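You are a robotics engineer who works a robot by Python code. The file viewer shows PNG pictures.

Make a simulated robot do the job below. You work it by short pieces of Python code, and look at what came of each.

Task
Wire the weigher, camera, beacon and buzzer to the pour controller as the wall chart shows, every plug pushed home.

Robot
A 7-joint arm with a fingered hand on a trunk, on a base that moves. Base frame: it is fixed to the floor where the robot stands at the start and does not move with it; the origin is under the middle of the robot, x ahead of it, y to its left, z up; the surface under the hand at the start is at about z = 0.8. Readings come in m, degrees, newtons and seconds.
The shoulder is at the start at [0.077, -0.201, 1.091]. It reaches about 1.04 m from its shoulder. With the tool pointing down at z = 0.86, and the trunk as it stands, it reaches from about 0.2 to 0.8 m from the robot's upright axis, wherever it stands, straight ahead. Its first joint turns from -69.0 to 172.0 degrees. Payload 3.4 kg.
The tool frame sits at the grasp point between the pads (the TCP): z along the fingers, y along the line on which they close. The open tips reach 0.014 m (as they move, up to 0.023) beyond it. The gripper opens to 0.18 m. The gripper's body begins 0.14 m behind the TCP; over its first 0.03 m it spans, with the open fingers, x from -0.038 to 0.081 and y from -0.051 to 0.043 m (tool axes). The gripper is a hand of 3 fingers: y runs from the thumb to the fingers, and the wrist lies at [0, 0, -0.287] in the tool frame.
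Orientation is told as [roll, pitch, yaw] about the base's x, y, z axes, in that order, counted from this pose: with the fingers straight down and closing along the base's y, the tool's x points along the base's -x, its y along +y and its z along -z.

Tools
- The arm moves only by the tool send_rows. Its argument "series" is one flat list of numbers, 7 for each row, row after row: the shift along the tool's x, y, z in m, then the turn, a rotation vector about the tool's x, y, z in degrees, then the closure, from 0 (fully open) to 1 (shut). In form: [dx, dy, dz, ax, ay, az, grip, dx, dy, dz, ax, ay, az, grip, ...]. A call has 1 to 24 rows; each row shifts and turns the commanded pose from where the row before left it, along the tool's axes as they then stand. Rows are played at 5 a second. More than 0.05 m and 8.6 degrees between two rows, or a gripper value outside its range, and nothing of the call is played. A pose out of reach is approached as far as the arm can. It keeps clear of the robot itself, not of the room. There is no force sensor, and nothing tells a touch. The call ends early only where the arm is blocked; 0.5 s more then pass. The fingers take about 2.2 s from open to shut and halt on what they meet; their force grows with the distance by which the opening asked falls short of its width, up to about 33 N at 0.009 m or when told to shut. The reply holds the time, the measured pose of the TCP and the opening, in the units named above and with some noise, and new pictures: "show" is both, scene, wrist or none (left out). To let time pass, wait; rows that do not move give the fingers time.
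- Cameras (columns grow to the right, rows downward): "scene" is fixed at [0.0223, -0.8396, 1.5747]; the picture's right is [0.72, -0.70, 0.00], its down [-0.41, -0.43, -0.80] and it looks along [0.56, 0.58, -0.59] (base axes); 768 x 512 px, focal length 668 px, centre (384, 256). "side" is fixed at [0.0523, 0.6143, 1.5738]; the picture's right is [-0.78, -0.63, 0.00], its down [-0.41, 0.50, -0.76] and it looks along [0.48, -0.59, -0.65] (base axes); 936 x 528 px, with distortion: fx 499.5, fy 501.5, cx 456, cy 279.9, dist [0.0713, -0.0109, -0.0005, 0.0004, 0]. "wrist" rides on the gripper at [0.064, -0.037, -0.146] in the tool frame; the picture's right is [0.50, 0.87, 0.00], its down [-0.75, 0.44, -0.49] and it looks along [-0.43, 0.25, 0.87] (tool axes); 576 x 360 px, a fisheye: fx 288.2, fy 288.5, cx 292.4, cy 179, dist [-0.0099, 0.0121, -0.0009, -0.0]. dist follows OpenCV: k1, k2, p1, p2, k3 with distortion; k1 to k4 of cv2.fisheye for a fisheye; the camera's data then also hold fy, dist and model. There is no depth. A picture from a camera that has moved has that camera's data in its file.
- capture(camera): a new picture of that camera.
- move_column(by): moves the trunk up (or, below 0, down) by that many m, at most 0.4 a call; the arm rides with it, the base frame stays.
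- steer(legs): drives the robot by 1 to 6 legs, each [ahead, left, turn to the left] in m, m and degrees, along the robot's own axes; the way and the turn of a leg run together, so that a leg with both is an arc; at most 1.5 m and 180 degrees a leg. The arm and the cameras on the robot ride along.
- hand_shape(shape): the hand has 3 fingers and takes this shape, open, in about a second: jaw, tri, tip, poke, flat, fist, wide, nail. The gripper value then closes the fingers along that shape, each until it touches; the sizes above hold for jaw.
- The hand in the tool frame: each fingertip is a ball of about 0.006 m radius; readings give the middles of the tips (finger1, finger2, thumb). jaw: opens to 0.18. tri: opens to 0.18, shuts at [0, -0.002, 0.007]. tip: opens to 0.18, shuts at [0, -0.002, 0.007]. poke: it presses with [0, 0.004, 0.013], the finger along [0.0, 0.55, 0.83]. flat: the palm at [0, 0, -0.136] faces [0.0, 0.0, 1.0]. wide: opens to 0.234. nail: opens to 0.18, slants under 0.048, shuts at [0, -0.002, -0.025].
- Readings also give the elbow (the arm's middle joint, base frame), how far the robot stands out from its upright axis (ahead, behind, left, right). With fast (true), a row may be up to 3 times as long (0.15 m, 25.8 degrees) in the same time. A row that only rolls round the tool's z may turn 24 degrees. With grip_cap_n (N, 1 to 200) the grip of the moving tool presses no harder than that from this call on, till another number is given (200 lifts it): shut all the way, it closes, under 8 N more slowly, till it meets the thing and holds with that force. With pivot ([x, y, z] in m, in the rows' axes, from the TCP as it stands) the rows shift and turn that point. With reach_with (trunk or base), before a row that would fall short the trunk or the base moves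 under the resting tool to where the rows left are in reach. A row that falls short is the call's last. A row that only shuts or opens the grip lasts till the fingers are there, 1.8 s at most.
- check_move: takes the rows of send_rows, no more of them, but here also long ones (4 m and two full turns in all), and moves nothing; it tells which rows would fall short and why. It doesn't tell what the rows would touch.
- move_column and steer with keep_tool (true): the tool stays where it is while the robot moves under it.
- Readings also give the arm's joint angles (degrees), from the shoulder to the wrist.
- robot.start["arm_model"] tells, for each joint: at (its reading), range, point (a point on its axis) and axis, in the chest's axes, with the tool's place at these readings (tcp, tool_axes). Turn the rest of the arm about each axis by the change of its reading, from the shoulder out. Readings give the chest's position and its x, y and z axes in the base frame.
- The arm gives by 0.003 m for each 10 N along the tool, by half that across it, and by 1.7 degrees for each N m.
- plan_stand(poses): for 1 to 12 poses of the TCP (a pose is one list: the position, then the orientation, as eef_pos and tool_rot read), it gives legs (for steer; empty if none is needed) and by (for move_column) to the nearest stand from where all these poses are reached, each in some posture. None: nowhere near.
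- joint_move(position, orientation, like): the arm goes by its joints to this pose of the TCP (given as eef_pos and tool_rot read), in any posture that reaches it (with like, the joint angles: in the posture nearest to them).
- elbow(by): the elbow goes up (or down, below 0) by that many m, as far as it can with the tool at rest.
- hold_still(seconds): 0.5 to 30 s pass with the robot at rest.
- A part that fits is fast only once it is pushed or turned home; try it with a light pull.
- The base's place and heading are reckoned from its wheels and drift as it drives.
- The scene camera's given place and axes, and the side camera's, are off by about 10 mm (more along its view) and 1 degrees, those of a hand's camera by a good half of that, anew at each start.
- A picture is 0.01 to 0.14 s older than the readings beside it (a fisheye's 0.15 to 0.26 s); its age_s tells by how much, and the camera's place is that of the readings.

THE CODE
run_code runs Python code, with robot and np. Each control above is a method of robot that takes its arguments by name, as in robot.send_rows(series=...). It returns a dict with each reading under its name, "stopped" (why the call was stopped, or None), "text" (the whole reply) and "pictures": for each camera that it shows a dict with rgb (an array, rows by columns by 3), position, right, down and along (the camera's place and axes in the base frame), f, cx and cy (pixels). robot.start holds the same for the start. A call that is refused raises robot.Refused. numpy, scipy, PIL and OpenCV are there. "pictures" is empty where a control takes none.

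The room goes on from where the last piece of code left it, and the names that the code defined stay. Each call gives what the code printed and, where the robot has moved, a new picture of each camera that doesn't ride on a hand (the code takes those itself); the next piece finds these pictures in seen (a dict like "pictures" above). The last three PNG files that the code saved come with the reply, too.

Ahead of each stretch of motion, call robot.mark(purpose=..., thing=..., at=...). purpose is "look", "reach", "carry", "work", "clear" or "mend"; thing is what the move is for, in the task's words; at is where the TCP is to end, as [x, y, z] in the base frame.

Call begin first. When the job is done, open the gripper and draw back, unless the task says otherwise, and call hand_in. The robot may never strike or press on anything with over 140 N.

Request:
begin()

```text
The code runs in /workdir/runs/start0.
clock: 0.0
eef_pos: [0.4202, -0.144, 1.1502]
tool_rot: [0.1, 0.0, -0.1]
gripper_width: 0.1797
shape: jaw
fingertips: [[0.083, 0.0485, 0.0067], [-0.0827, 0.0484, 0.007], [0.0002, -0.0965, 0.0065]]
joint angles: [0.2, 147.0, 37.2, 102.0, -32.8, 89.9, 127.7]
elbow: [0.1643, -0.3926, 1.412]
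trunk travel left (down, up): [-0.2, 0.342]
robot x, y, heading: [0.0009, -0.002, -0.1]
stands out: [0.513, 0.256, 0.238, 0.485]
chest position: [0.0619, -0.0036, 1.0927]
chest axes: [[0.981, 0.0007, -0.194], [0.0, 1.0, 0.0038], [0.194, -0.0038, 0.981]]
at 0 s; pictures: scene, side
```

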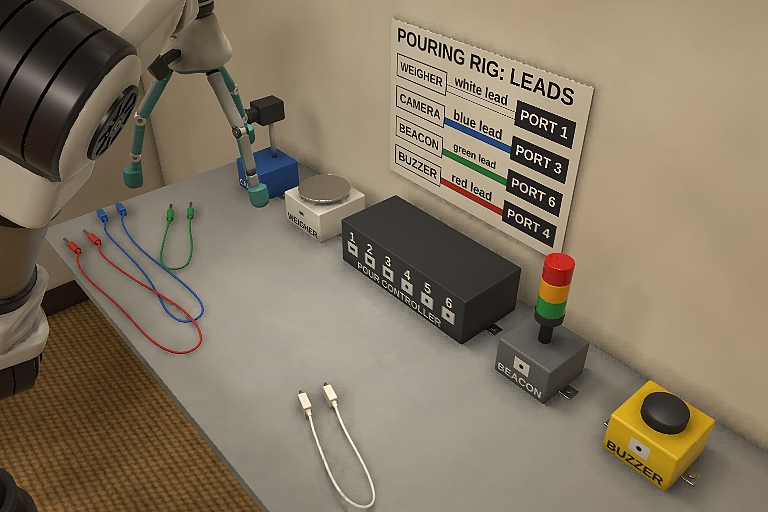

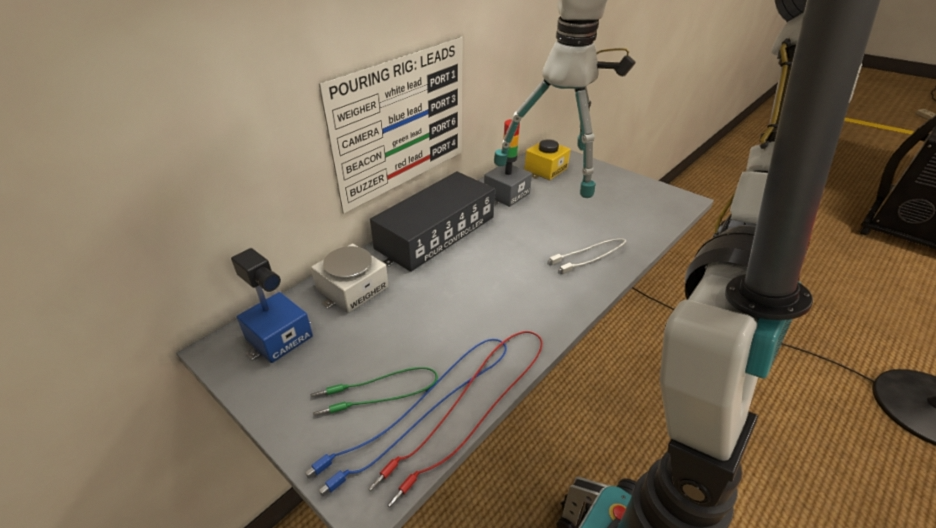

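```python
import cv2, json
from PIL import Image
S=robot.start
for k,v in S.items():
    if k not in('pictures',): print(k, v)
for c,p in S['pictures'].items():
    print(c,{k:(v if k!='rgb' else v.shape) for k,v in p.items()})
def save(name,rgb,box=None,s=1):
    im=Image.fromarray(rgb)
    if box: im=im.crop(box)
    im=im.resize((int(im.width*s),int(im.height*s)),Image.LANCZOS); im.save(name)
sc=S['pictures']['scene']['rgb']; sd=S['pictures']['side']['rgb']
save('a.png',sc,(230,150,730,500),2.6)
save('b.png',sd,(220,110,640,380),3)
w=robot.capture(camera='wrist')
print({k:(v if k!='rgb' else v.shape) for k,v in w['pictures']['wrist'].items()})
save('c.png',w['pictures']['wrist']['rgb'],None,2)
```

```text
stopped None
text clock: 0.0
eef_pos: [0.4202, -0.144, 1.1502]
tool_rot: [0.1, 0.0, -0.1]
gripper_width: 0.1797
shape: jaw
fingertips: [[0.083, 0.0485, 0.0067], [-0.0827, 0.0484, 0.007], [0.0002, -0.0965, 0.0065]]
joint angles: [0.2, 147.0, 37.2, 102.0, -32.8, 89.9, 127.7]
elbow: [0.1643, -0.3926, 1.412]
trunk travel left (down, up): [-0.2, 0.342]
robot x, y, heading: [0.0009, -0.002, -0.1]
stands out: [0.513, 0.256, 0.238, 0.485]
chest position: [0.0619, -0.0036, 1.0927]
chest axes: [[0.981, 0.0007, -0.194], [0.0, 1.0, 0.0038], [0.194, -0.0038, 0.981]]
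clock 0.0
eef_pos [0.4202, -0.144, 1.1502]
tool_rot [0.1, 0.0, -0.1]
gripper_width 0.1797
shape jaw
fingertips [[0.083, 0.0485, 0.0067], [-0.0827, 0.0484, 0.007], [0.0002, -0.0965, 0.0065]]
joint angles [0.2, 147.0, 37.2, 102.0, -32.8, 89.9, 127.7]
elbow [0.1643, -0.3926, 1.412]
trunk travel left (down, up) [-0.2, 0.342]
robot x, y, heading [0.0009, -0.002, -0.1]
stands out [0.513, 0.256, 0.238, 0.485]
chest position [0.0619, -0.0036, 1.0927]
chest axes [[0.981, 0.0007, -0.194], [0.0, 1.0, 0.0038], [0.194, -0.0038, 0.981]]
arm_model {'at': [0.23, 147.03, 37.24, 101.99, -32.81, 89.92, 127.67], 'range': [[-66.0, 170.0], [-23.0, 147.0], [-147.0, 147.0], [2.0, 144.0], [-164.0, 164.0], [-115.0, 115.0], [-172.0, 172.0]], 'point': [[0.0165, -0.1219, 0.0006], [0.0165, -0.1968, 0.0009], [0.0157, -0.2592, 0.098], [0.0395, -0.3886, 0.3352], [0.133, -0.3329, 0.381], [0.2814, -0.1331, 0.4092], [0.2922, -0.1334, 0.3553]], 'axis': [[-0.0007, -1.0, 0.0038], [-1.0, 0.0007, -0.0071], [-0.0064, -0.541, 0.841], [-0.6077, 0.67, 0.4264], [0.7782, 0.6096, 0.151], [-0.5967, 0.7926, -0.1249], [0.1969, -0.0063, -0.9804]], 'slides': [False, False, False, False, False, False, False], 'tcp': [0.338, -0.1349, 0.1276], 'tool_axes': [[-0.9804, 0.0018, -0.1969], [0.003, 1.0, -0.0058], [0.1969, -0.0063, -0.9804]]}
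scene {'position': array([ 0.0223, -0.8396,  1.5747]), 'right': array([ 0.7181, -0.6959,  0.    ]), 'down': array([-0.413 , -0.4261, -0.8049]), 'along': array([ 0.5601,  0.578 , -0.5934]), 'f': 668.2, 'cx': 384.0, 'cy': 256.0, 'age_s': 0.096, 'rgb': (512, 768, 3)}
wrist {'position': array([ 0.3558, -0.181 ,  1.2954]), 'right': array([-0.4987,  0.8667,  0.0009]), 'down': array([0.7552, 0.434 , 0.4912]), 'along': array([ 0.4254,  0.2456, -0.8711]), 'f': 288.2, 'cx': 292.4, 'cy': 179.0, 'fy': 288.5, 'dist': array([-0.0099,  0.0121, -0.0009, -0.    ]), 'model': 'fisheye', 'age_s': 0.203, 'rgb': (360, 576, 3)}
side {'position': array([0.0523, 0.6143, 1.5738]), 'right': array([-0.7761, -0.6306,  0.    ]), 'down': array([-0.4101,  0.5048, -0.7596]), 'along': array([ 0.479 , -0.5895, -0.6504]), 'f': 499.5, 'cx': 456.0, 'cy': 279.9, 'fy': 501.5, 'dist': array([ 0.0713, -0.0109, -0.0005,  0.0004,  0.    ]), 'model': 'radial', 'age_s': 0.127, 'rgb': (528, 936, 3)}
{'position': array([ 0.3558, -0.181 ,  1.2954]), 'right': array([-0.4987,  0.8667,  0.0009]), 'down': array([0.7552, 0.434 , 0.4912]), 'along': array([ 0.4254,  0.2456, -0.8711]), 'f': 288.2, 'cx': 292.4, 'cy': 179.0, 'fy': 288.5, 'dist': array([-0.0099,  0.0121, -0.0009, -0.    ]), 'model': 'fisheye', 'age_s': 0.203, 'rgb': (360, 576, 3)}
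at 0 s; pictures: a.png, b.png, c.png
```

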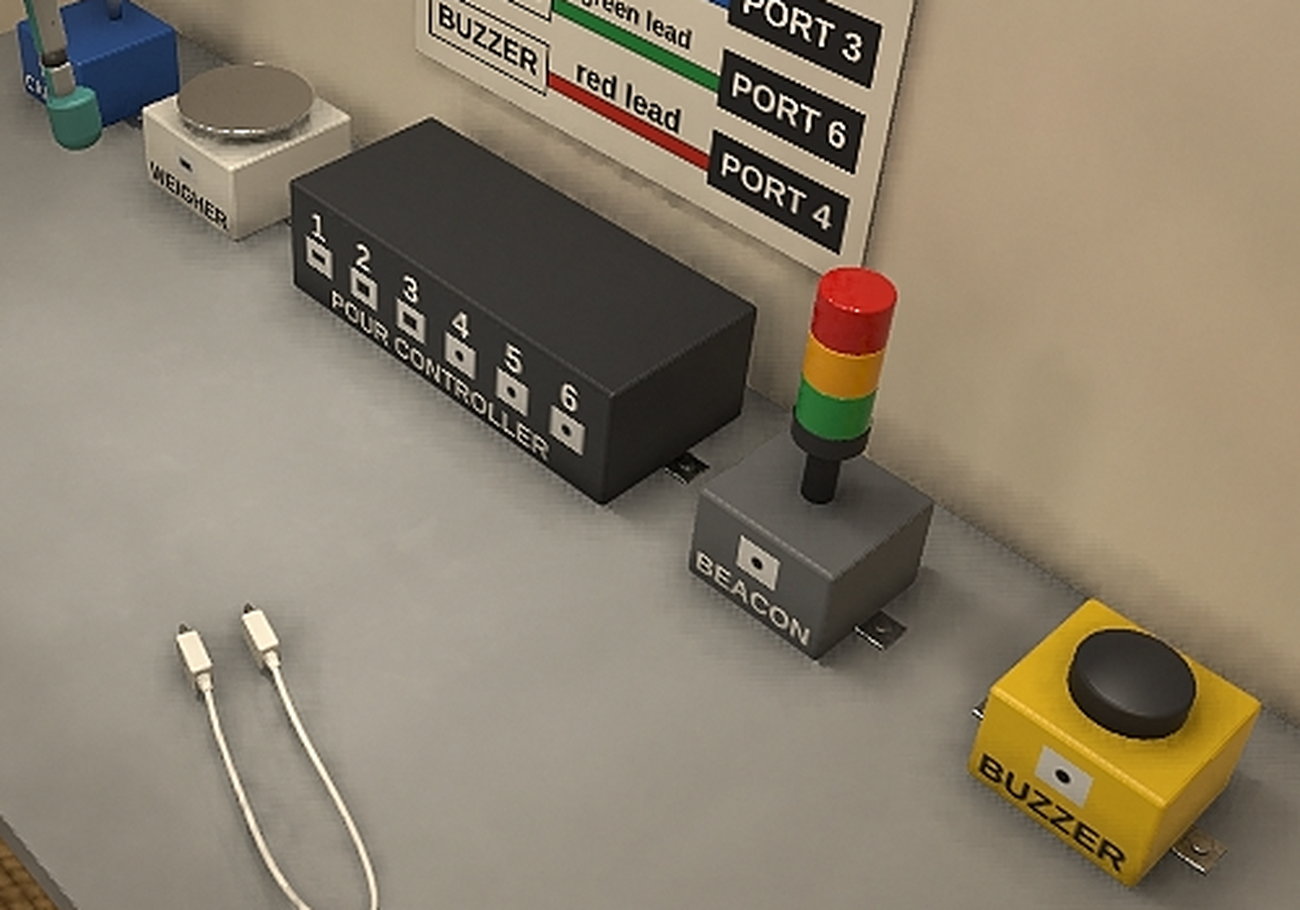

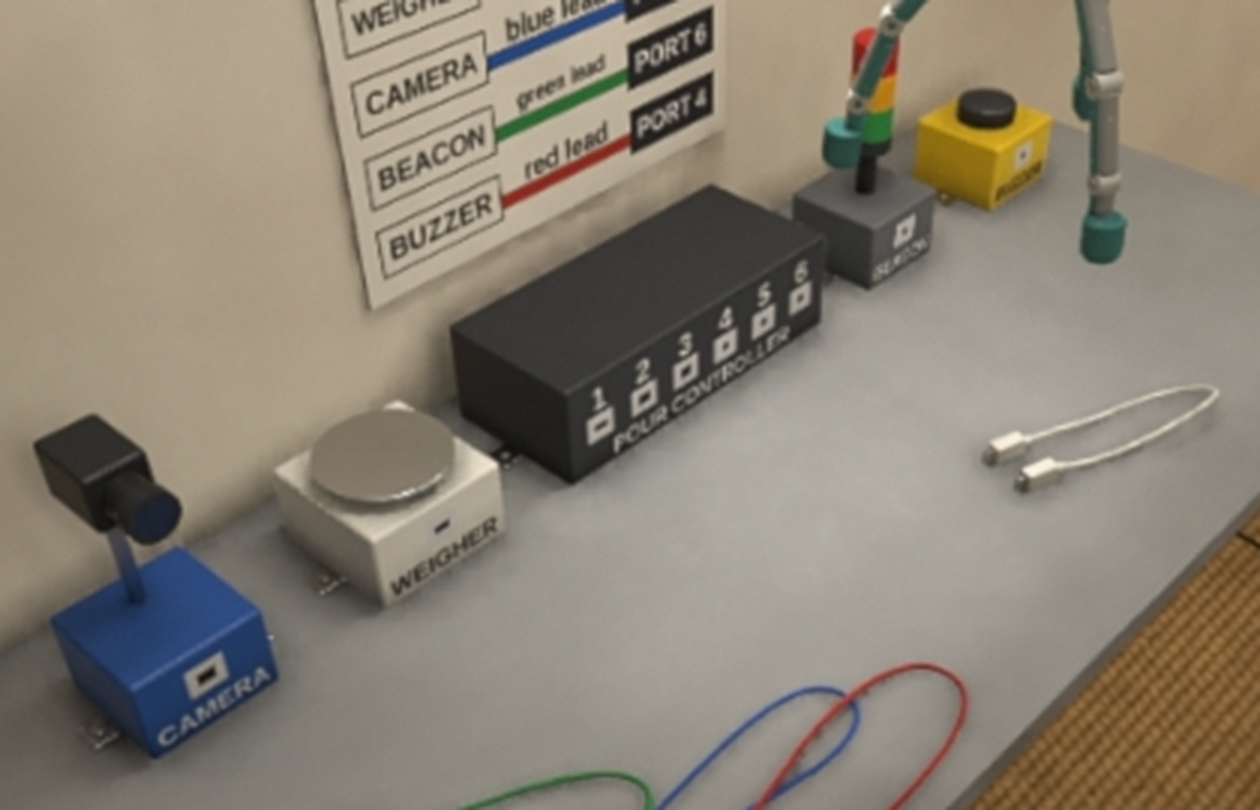

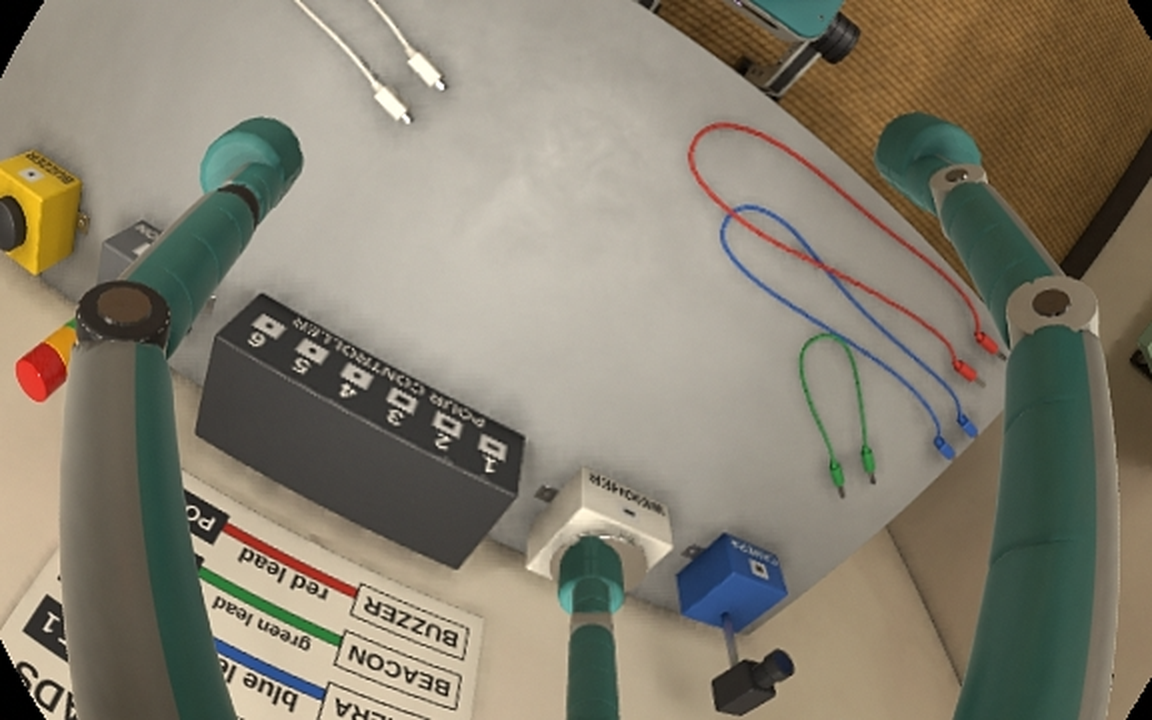

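```python
def avg(cam,n=6):
    ps=[robot.capture(camera=cam)['pictures'][cam] for i in range(n)]
    p=dict(ps[-1]); p['rgb']=np.mean([q['rgb'].astype(float) for q in ps],0).round().astype(np.uint8); return p
P0={c:avg(c) for c in ('scene','side','wrist')}
def crop(p,box,s,name,grid=10):
    rgb=p['rgb'] if isinstance(p,dict) else p
    x0,y0,x1,y1=box
    im=cv2.resize(np.ascontiguousarray(rgb[y0:y1,x0:x1]),None,fx=s,fy=s,interpolation=cv2.INTER_CUBIC)
    if grid:
        for x in range((x0//grid+1)*grid,x1,grid):
            X=int((x-x0+.5)*s); cv2.line(im,(X,0),(X,8),(255,255,0),1); cv2.putText(im,str(x),(X-12,20),0,.4,(255,255,0),1)
        for y in range((y0//grid+1)*grid,y1,grid):
            Y=int((y-y0+.5)*s); cv2.line(im,(0,Y),(8,Y),(255,255,0),1); cv2.putText(im,str(y),(10,Y+4),0,.4,(255,255,0),1)
    if name: Image.fromarray(im).save(name)
    return im
crop(P0['side'],(290,360,450,520),7,'a.png')
crop(P0['scene'],(50,180,220,290),7,'b.png')
crop(P0['scene'],(335,215,475,345),8,'c.png')
```

```text
at 0 s; pictures: a.png, b.png, c.png
```

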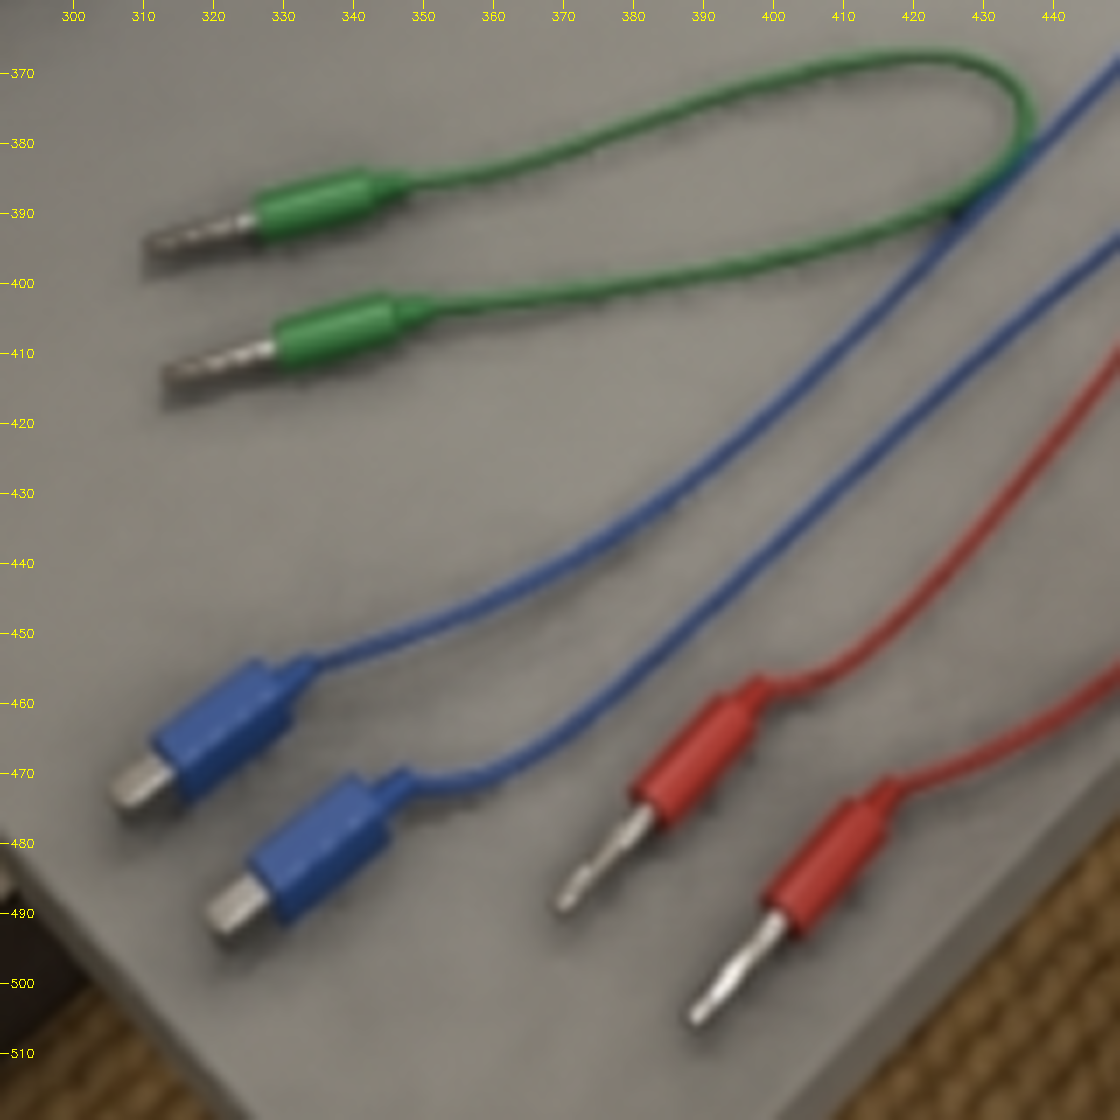

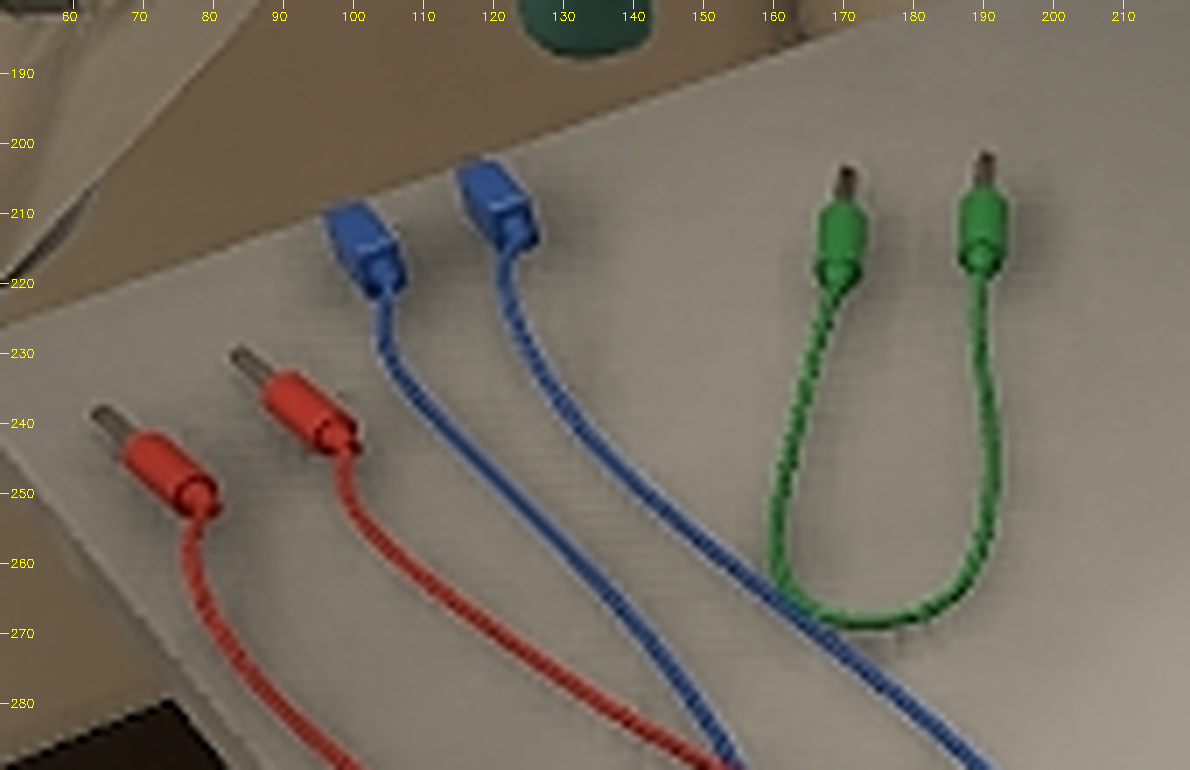

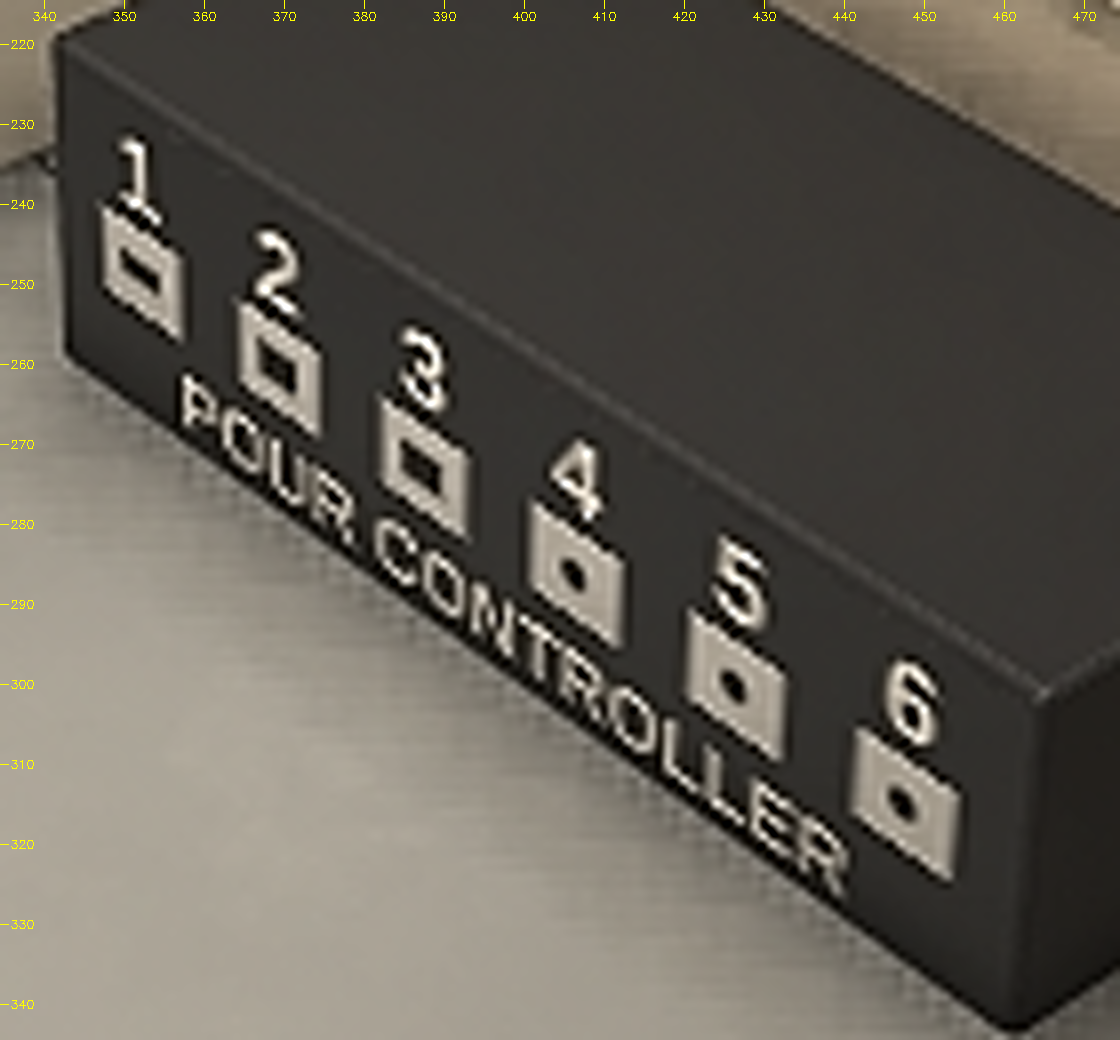

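```python
crop(P0['side'],(365,165,535,280),7,'a.png')
crop(P0['side'],(228,235,398,370),7,'b.png')
crop(P0['wrist'],(90,135,275,295),6,'c.png')
```

```text
at 0 s; pictures: a.png, b.png, c.png
```

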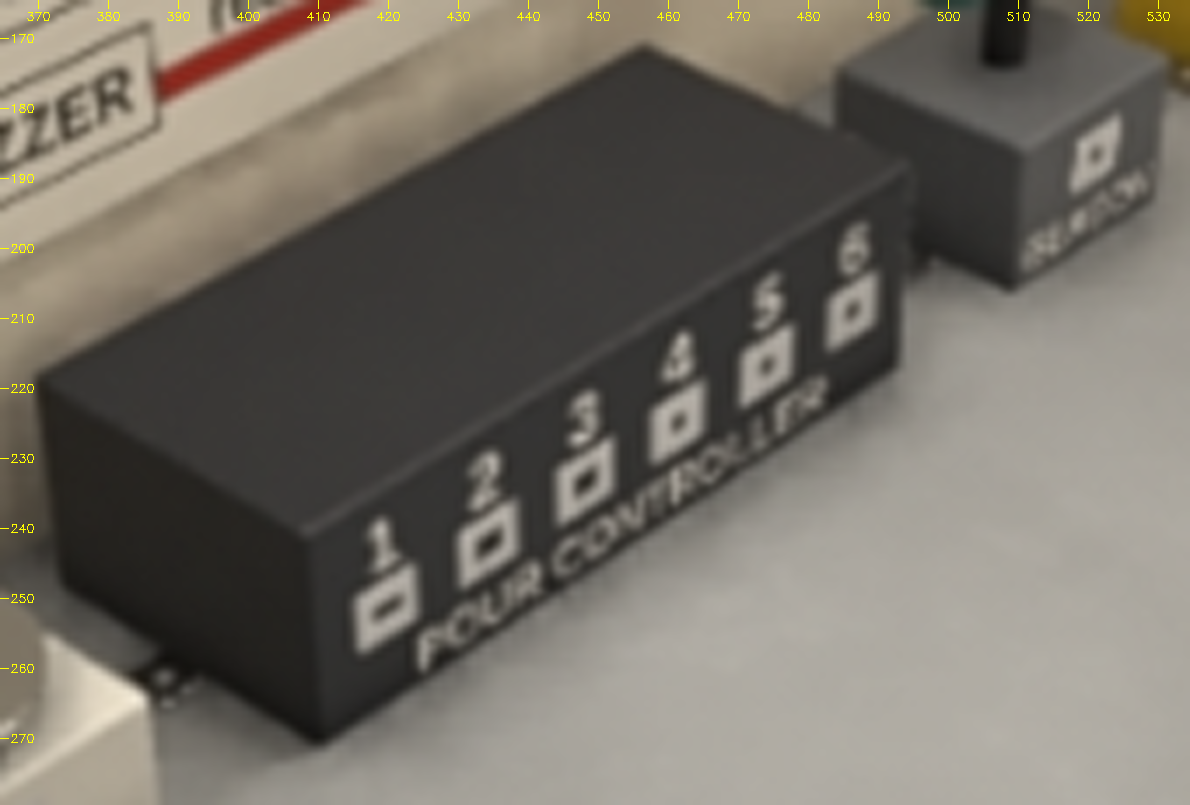

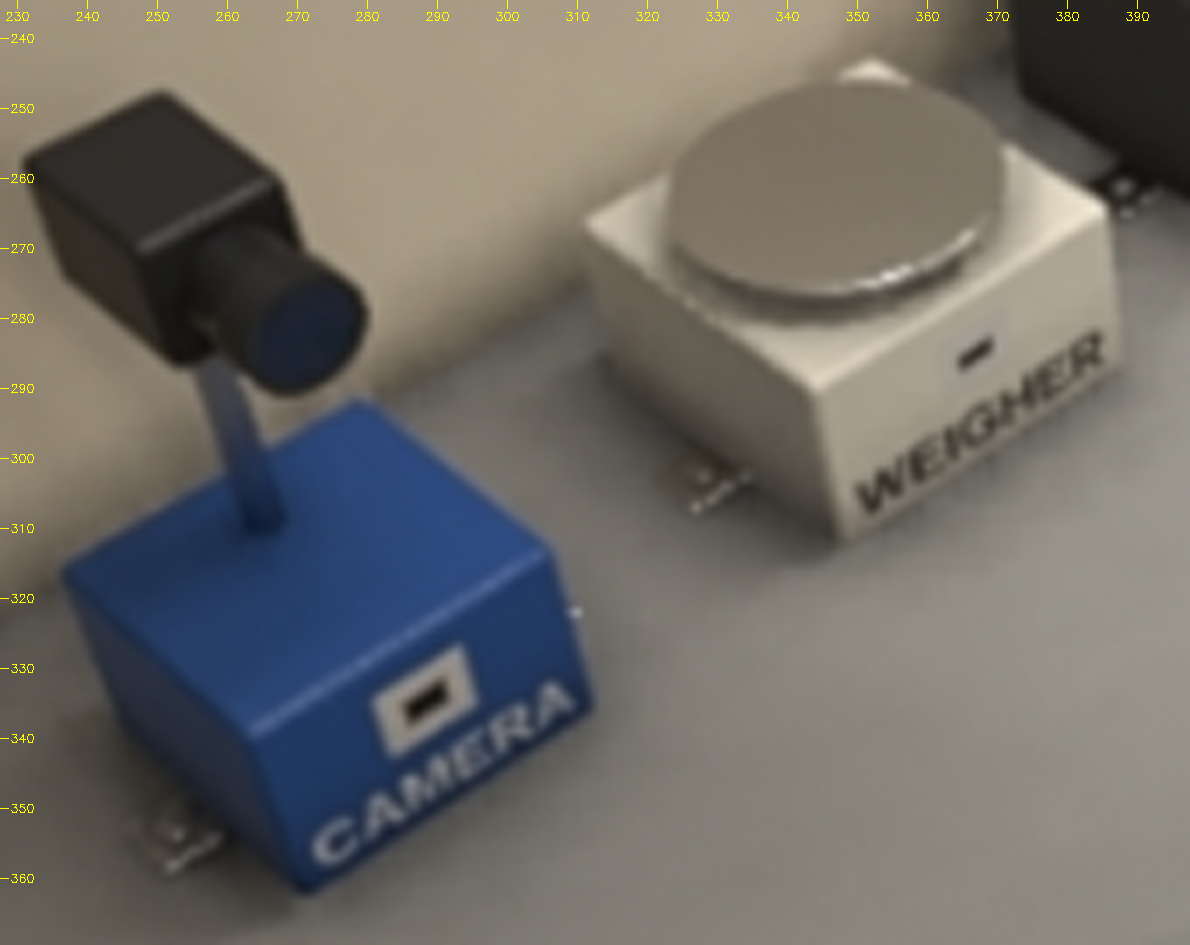

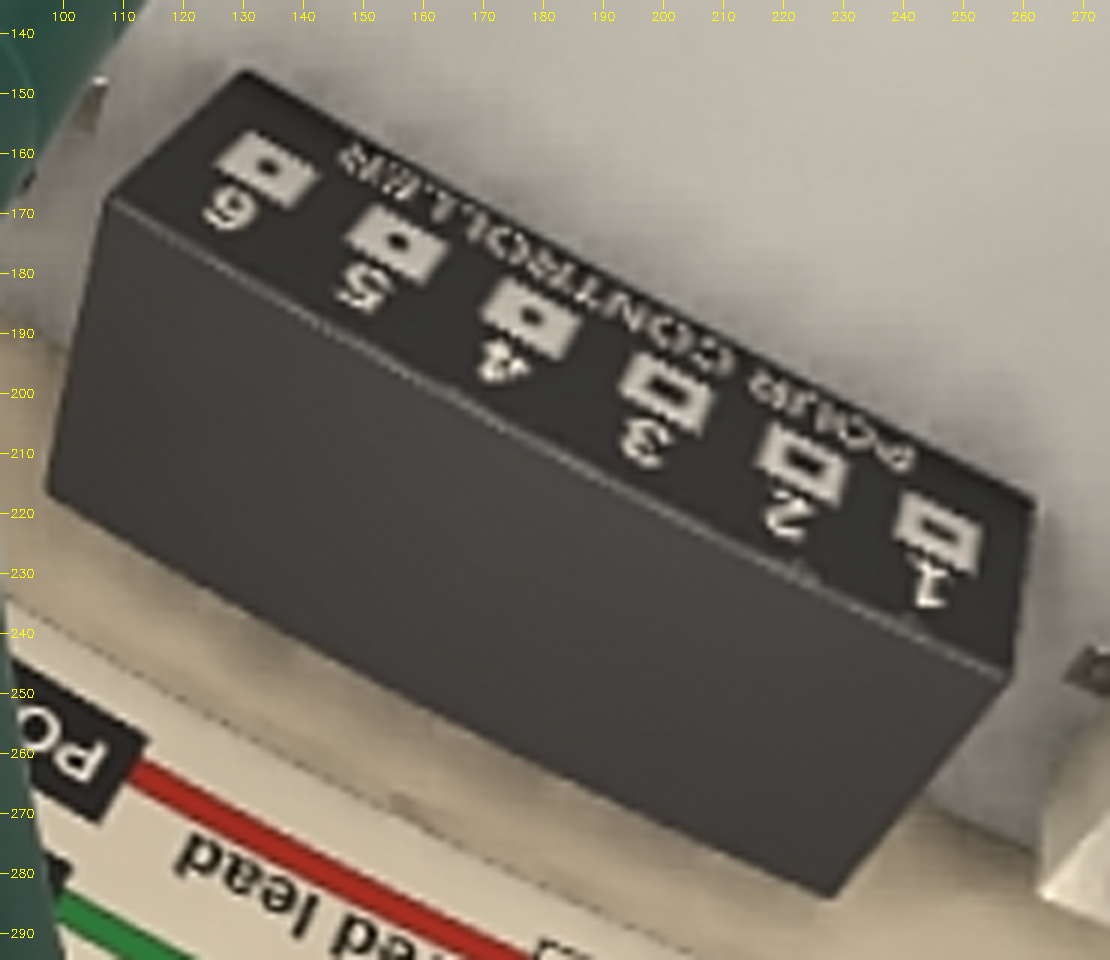

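```python
crop(P0['wrist'],(255,150,515,325),5,'a.png')
crop(P0['scene'],(485,320,725,500),5,'b.png')
crop(P0['scene'],(230,140,410,260),7,'c.png')
```

```text
at 0 s; pictures: a.png, b.png, c.png
```

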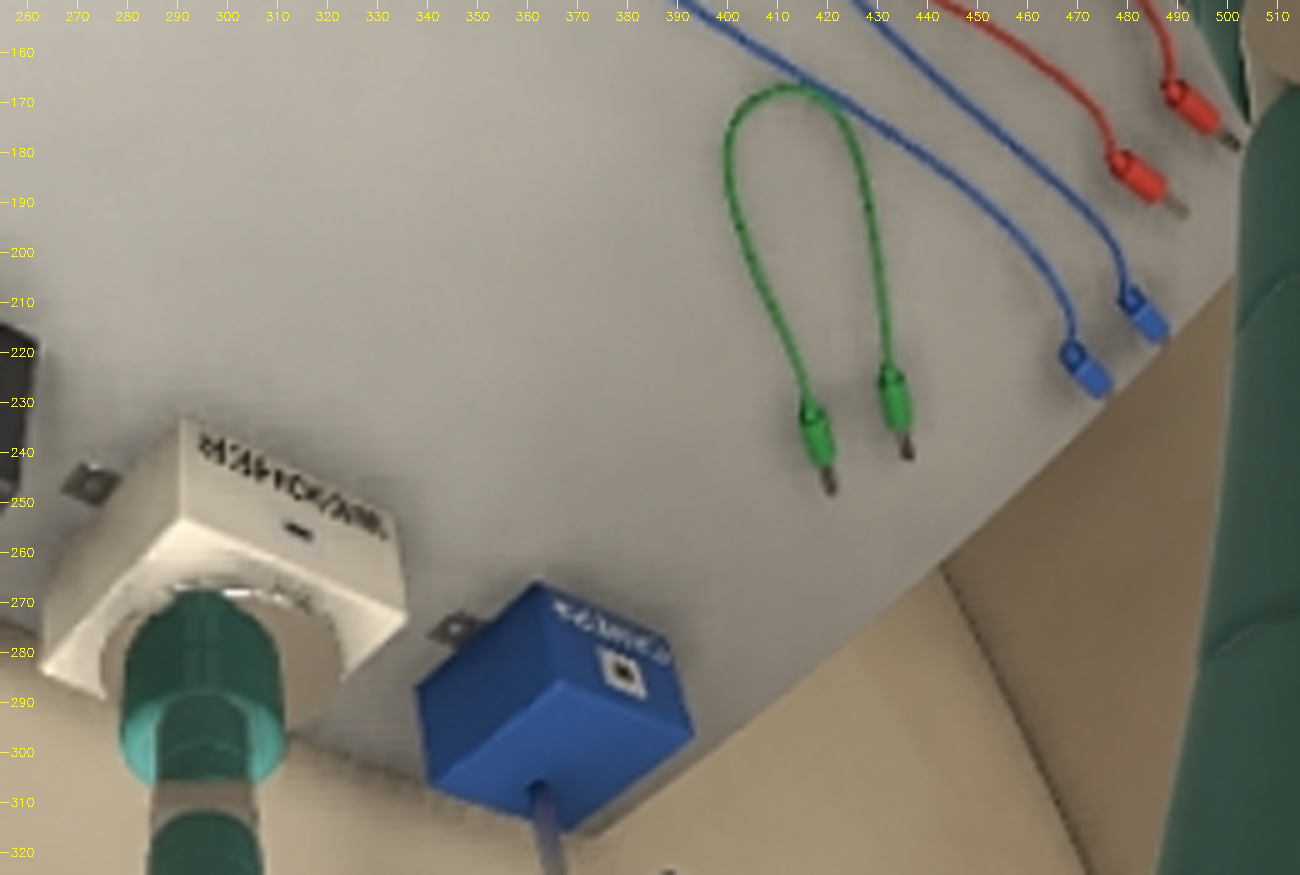

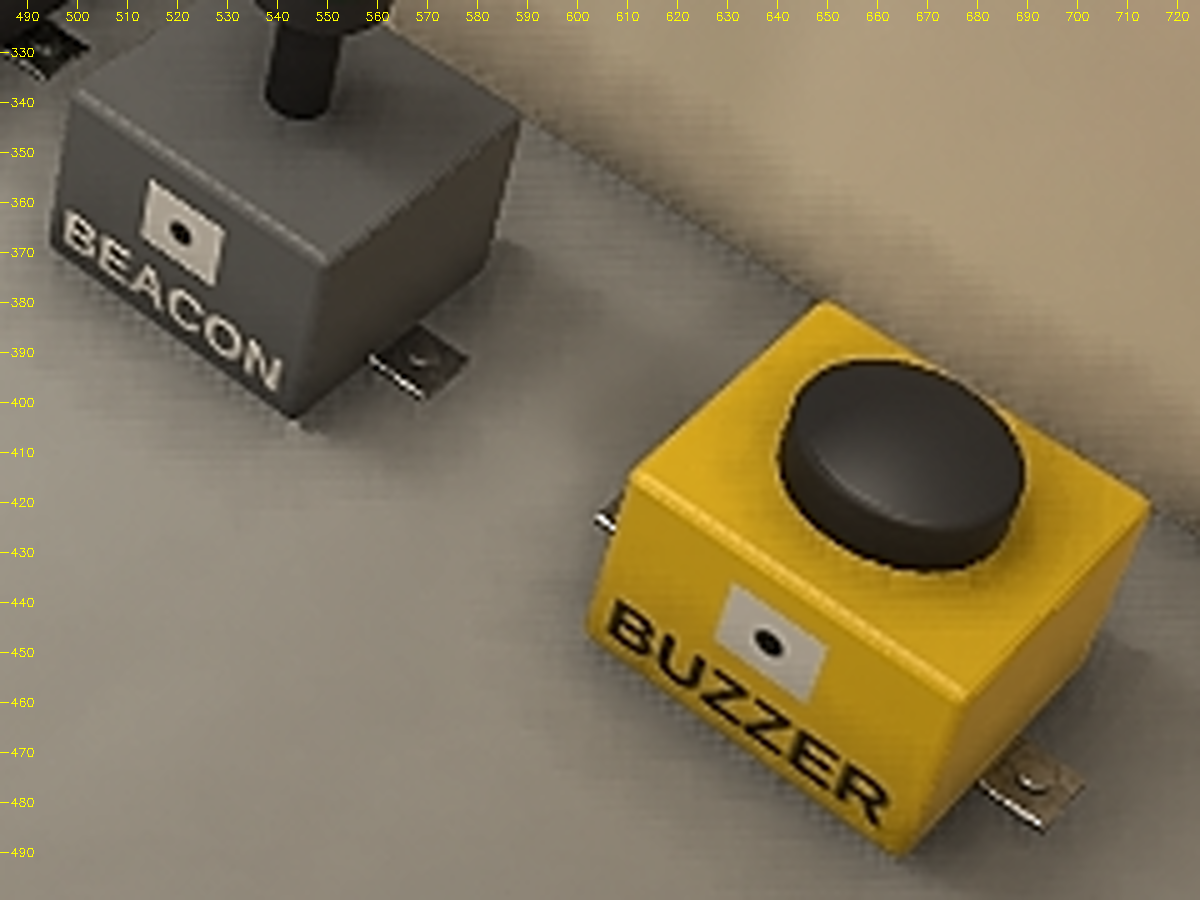

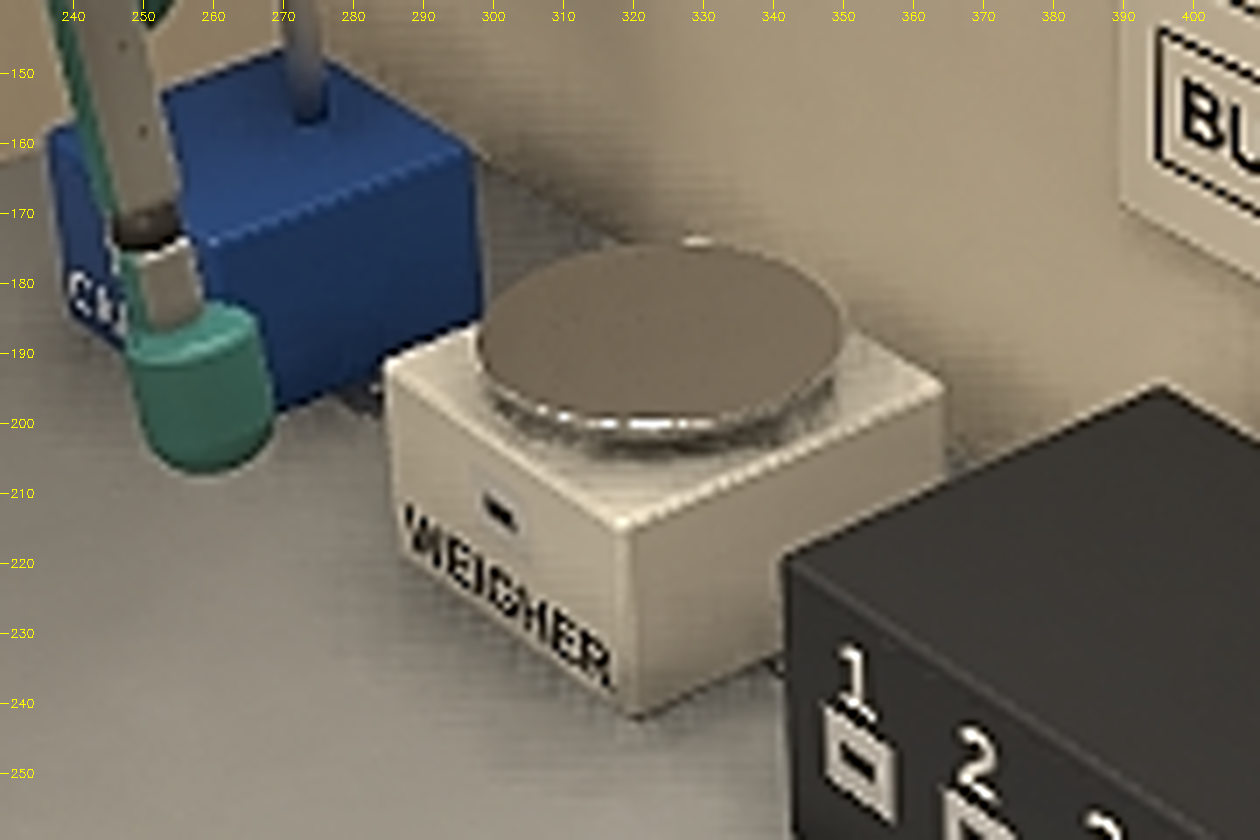

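```python
def tile(ims,name,cols=None):
    cols=cols or len(ims)
    H=max(i.shape[0] for i in ims); W=max(i.shape[1] for i in ims)
    rows=(len(ims)+cols-1)//cols
    T=np.zeros((H*rows,W*cols,3),np.uint8)
    for k,i in enumerate(ims):
        r,c=divmod(k,cols); T[r*H:r*H+i.shape[0],c*W:c*W+i.shape[1]]=i
    Image.fromarray(T).save(name)
tile([crop(P0['scene'],(290,372,350,432),10,None),crop(P0['side'],(535,235,595,295),10,None),crop(P0['wrist'],(175,12,235,72),10,None),crop(P0['wrist'],(0,65,60,145),7,None)],'a.png',2)
crop(P0['side'],(475,125,585,215),10,'b.png')
```

```text
at 0 s; pictures: a.png, b.png
```

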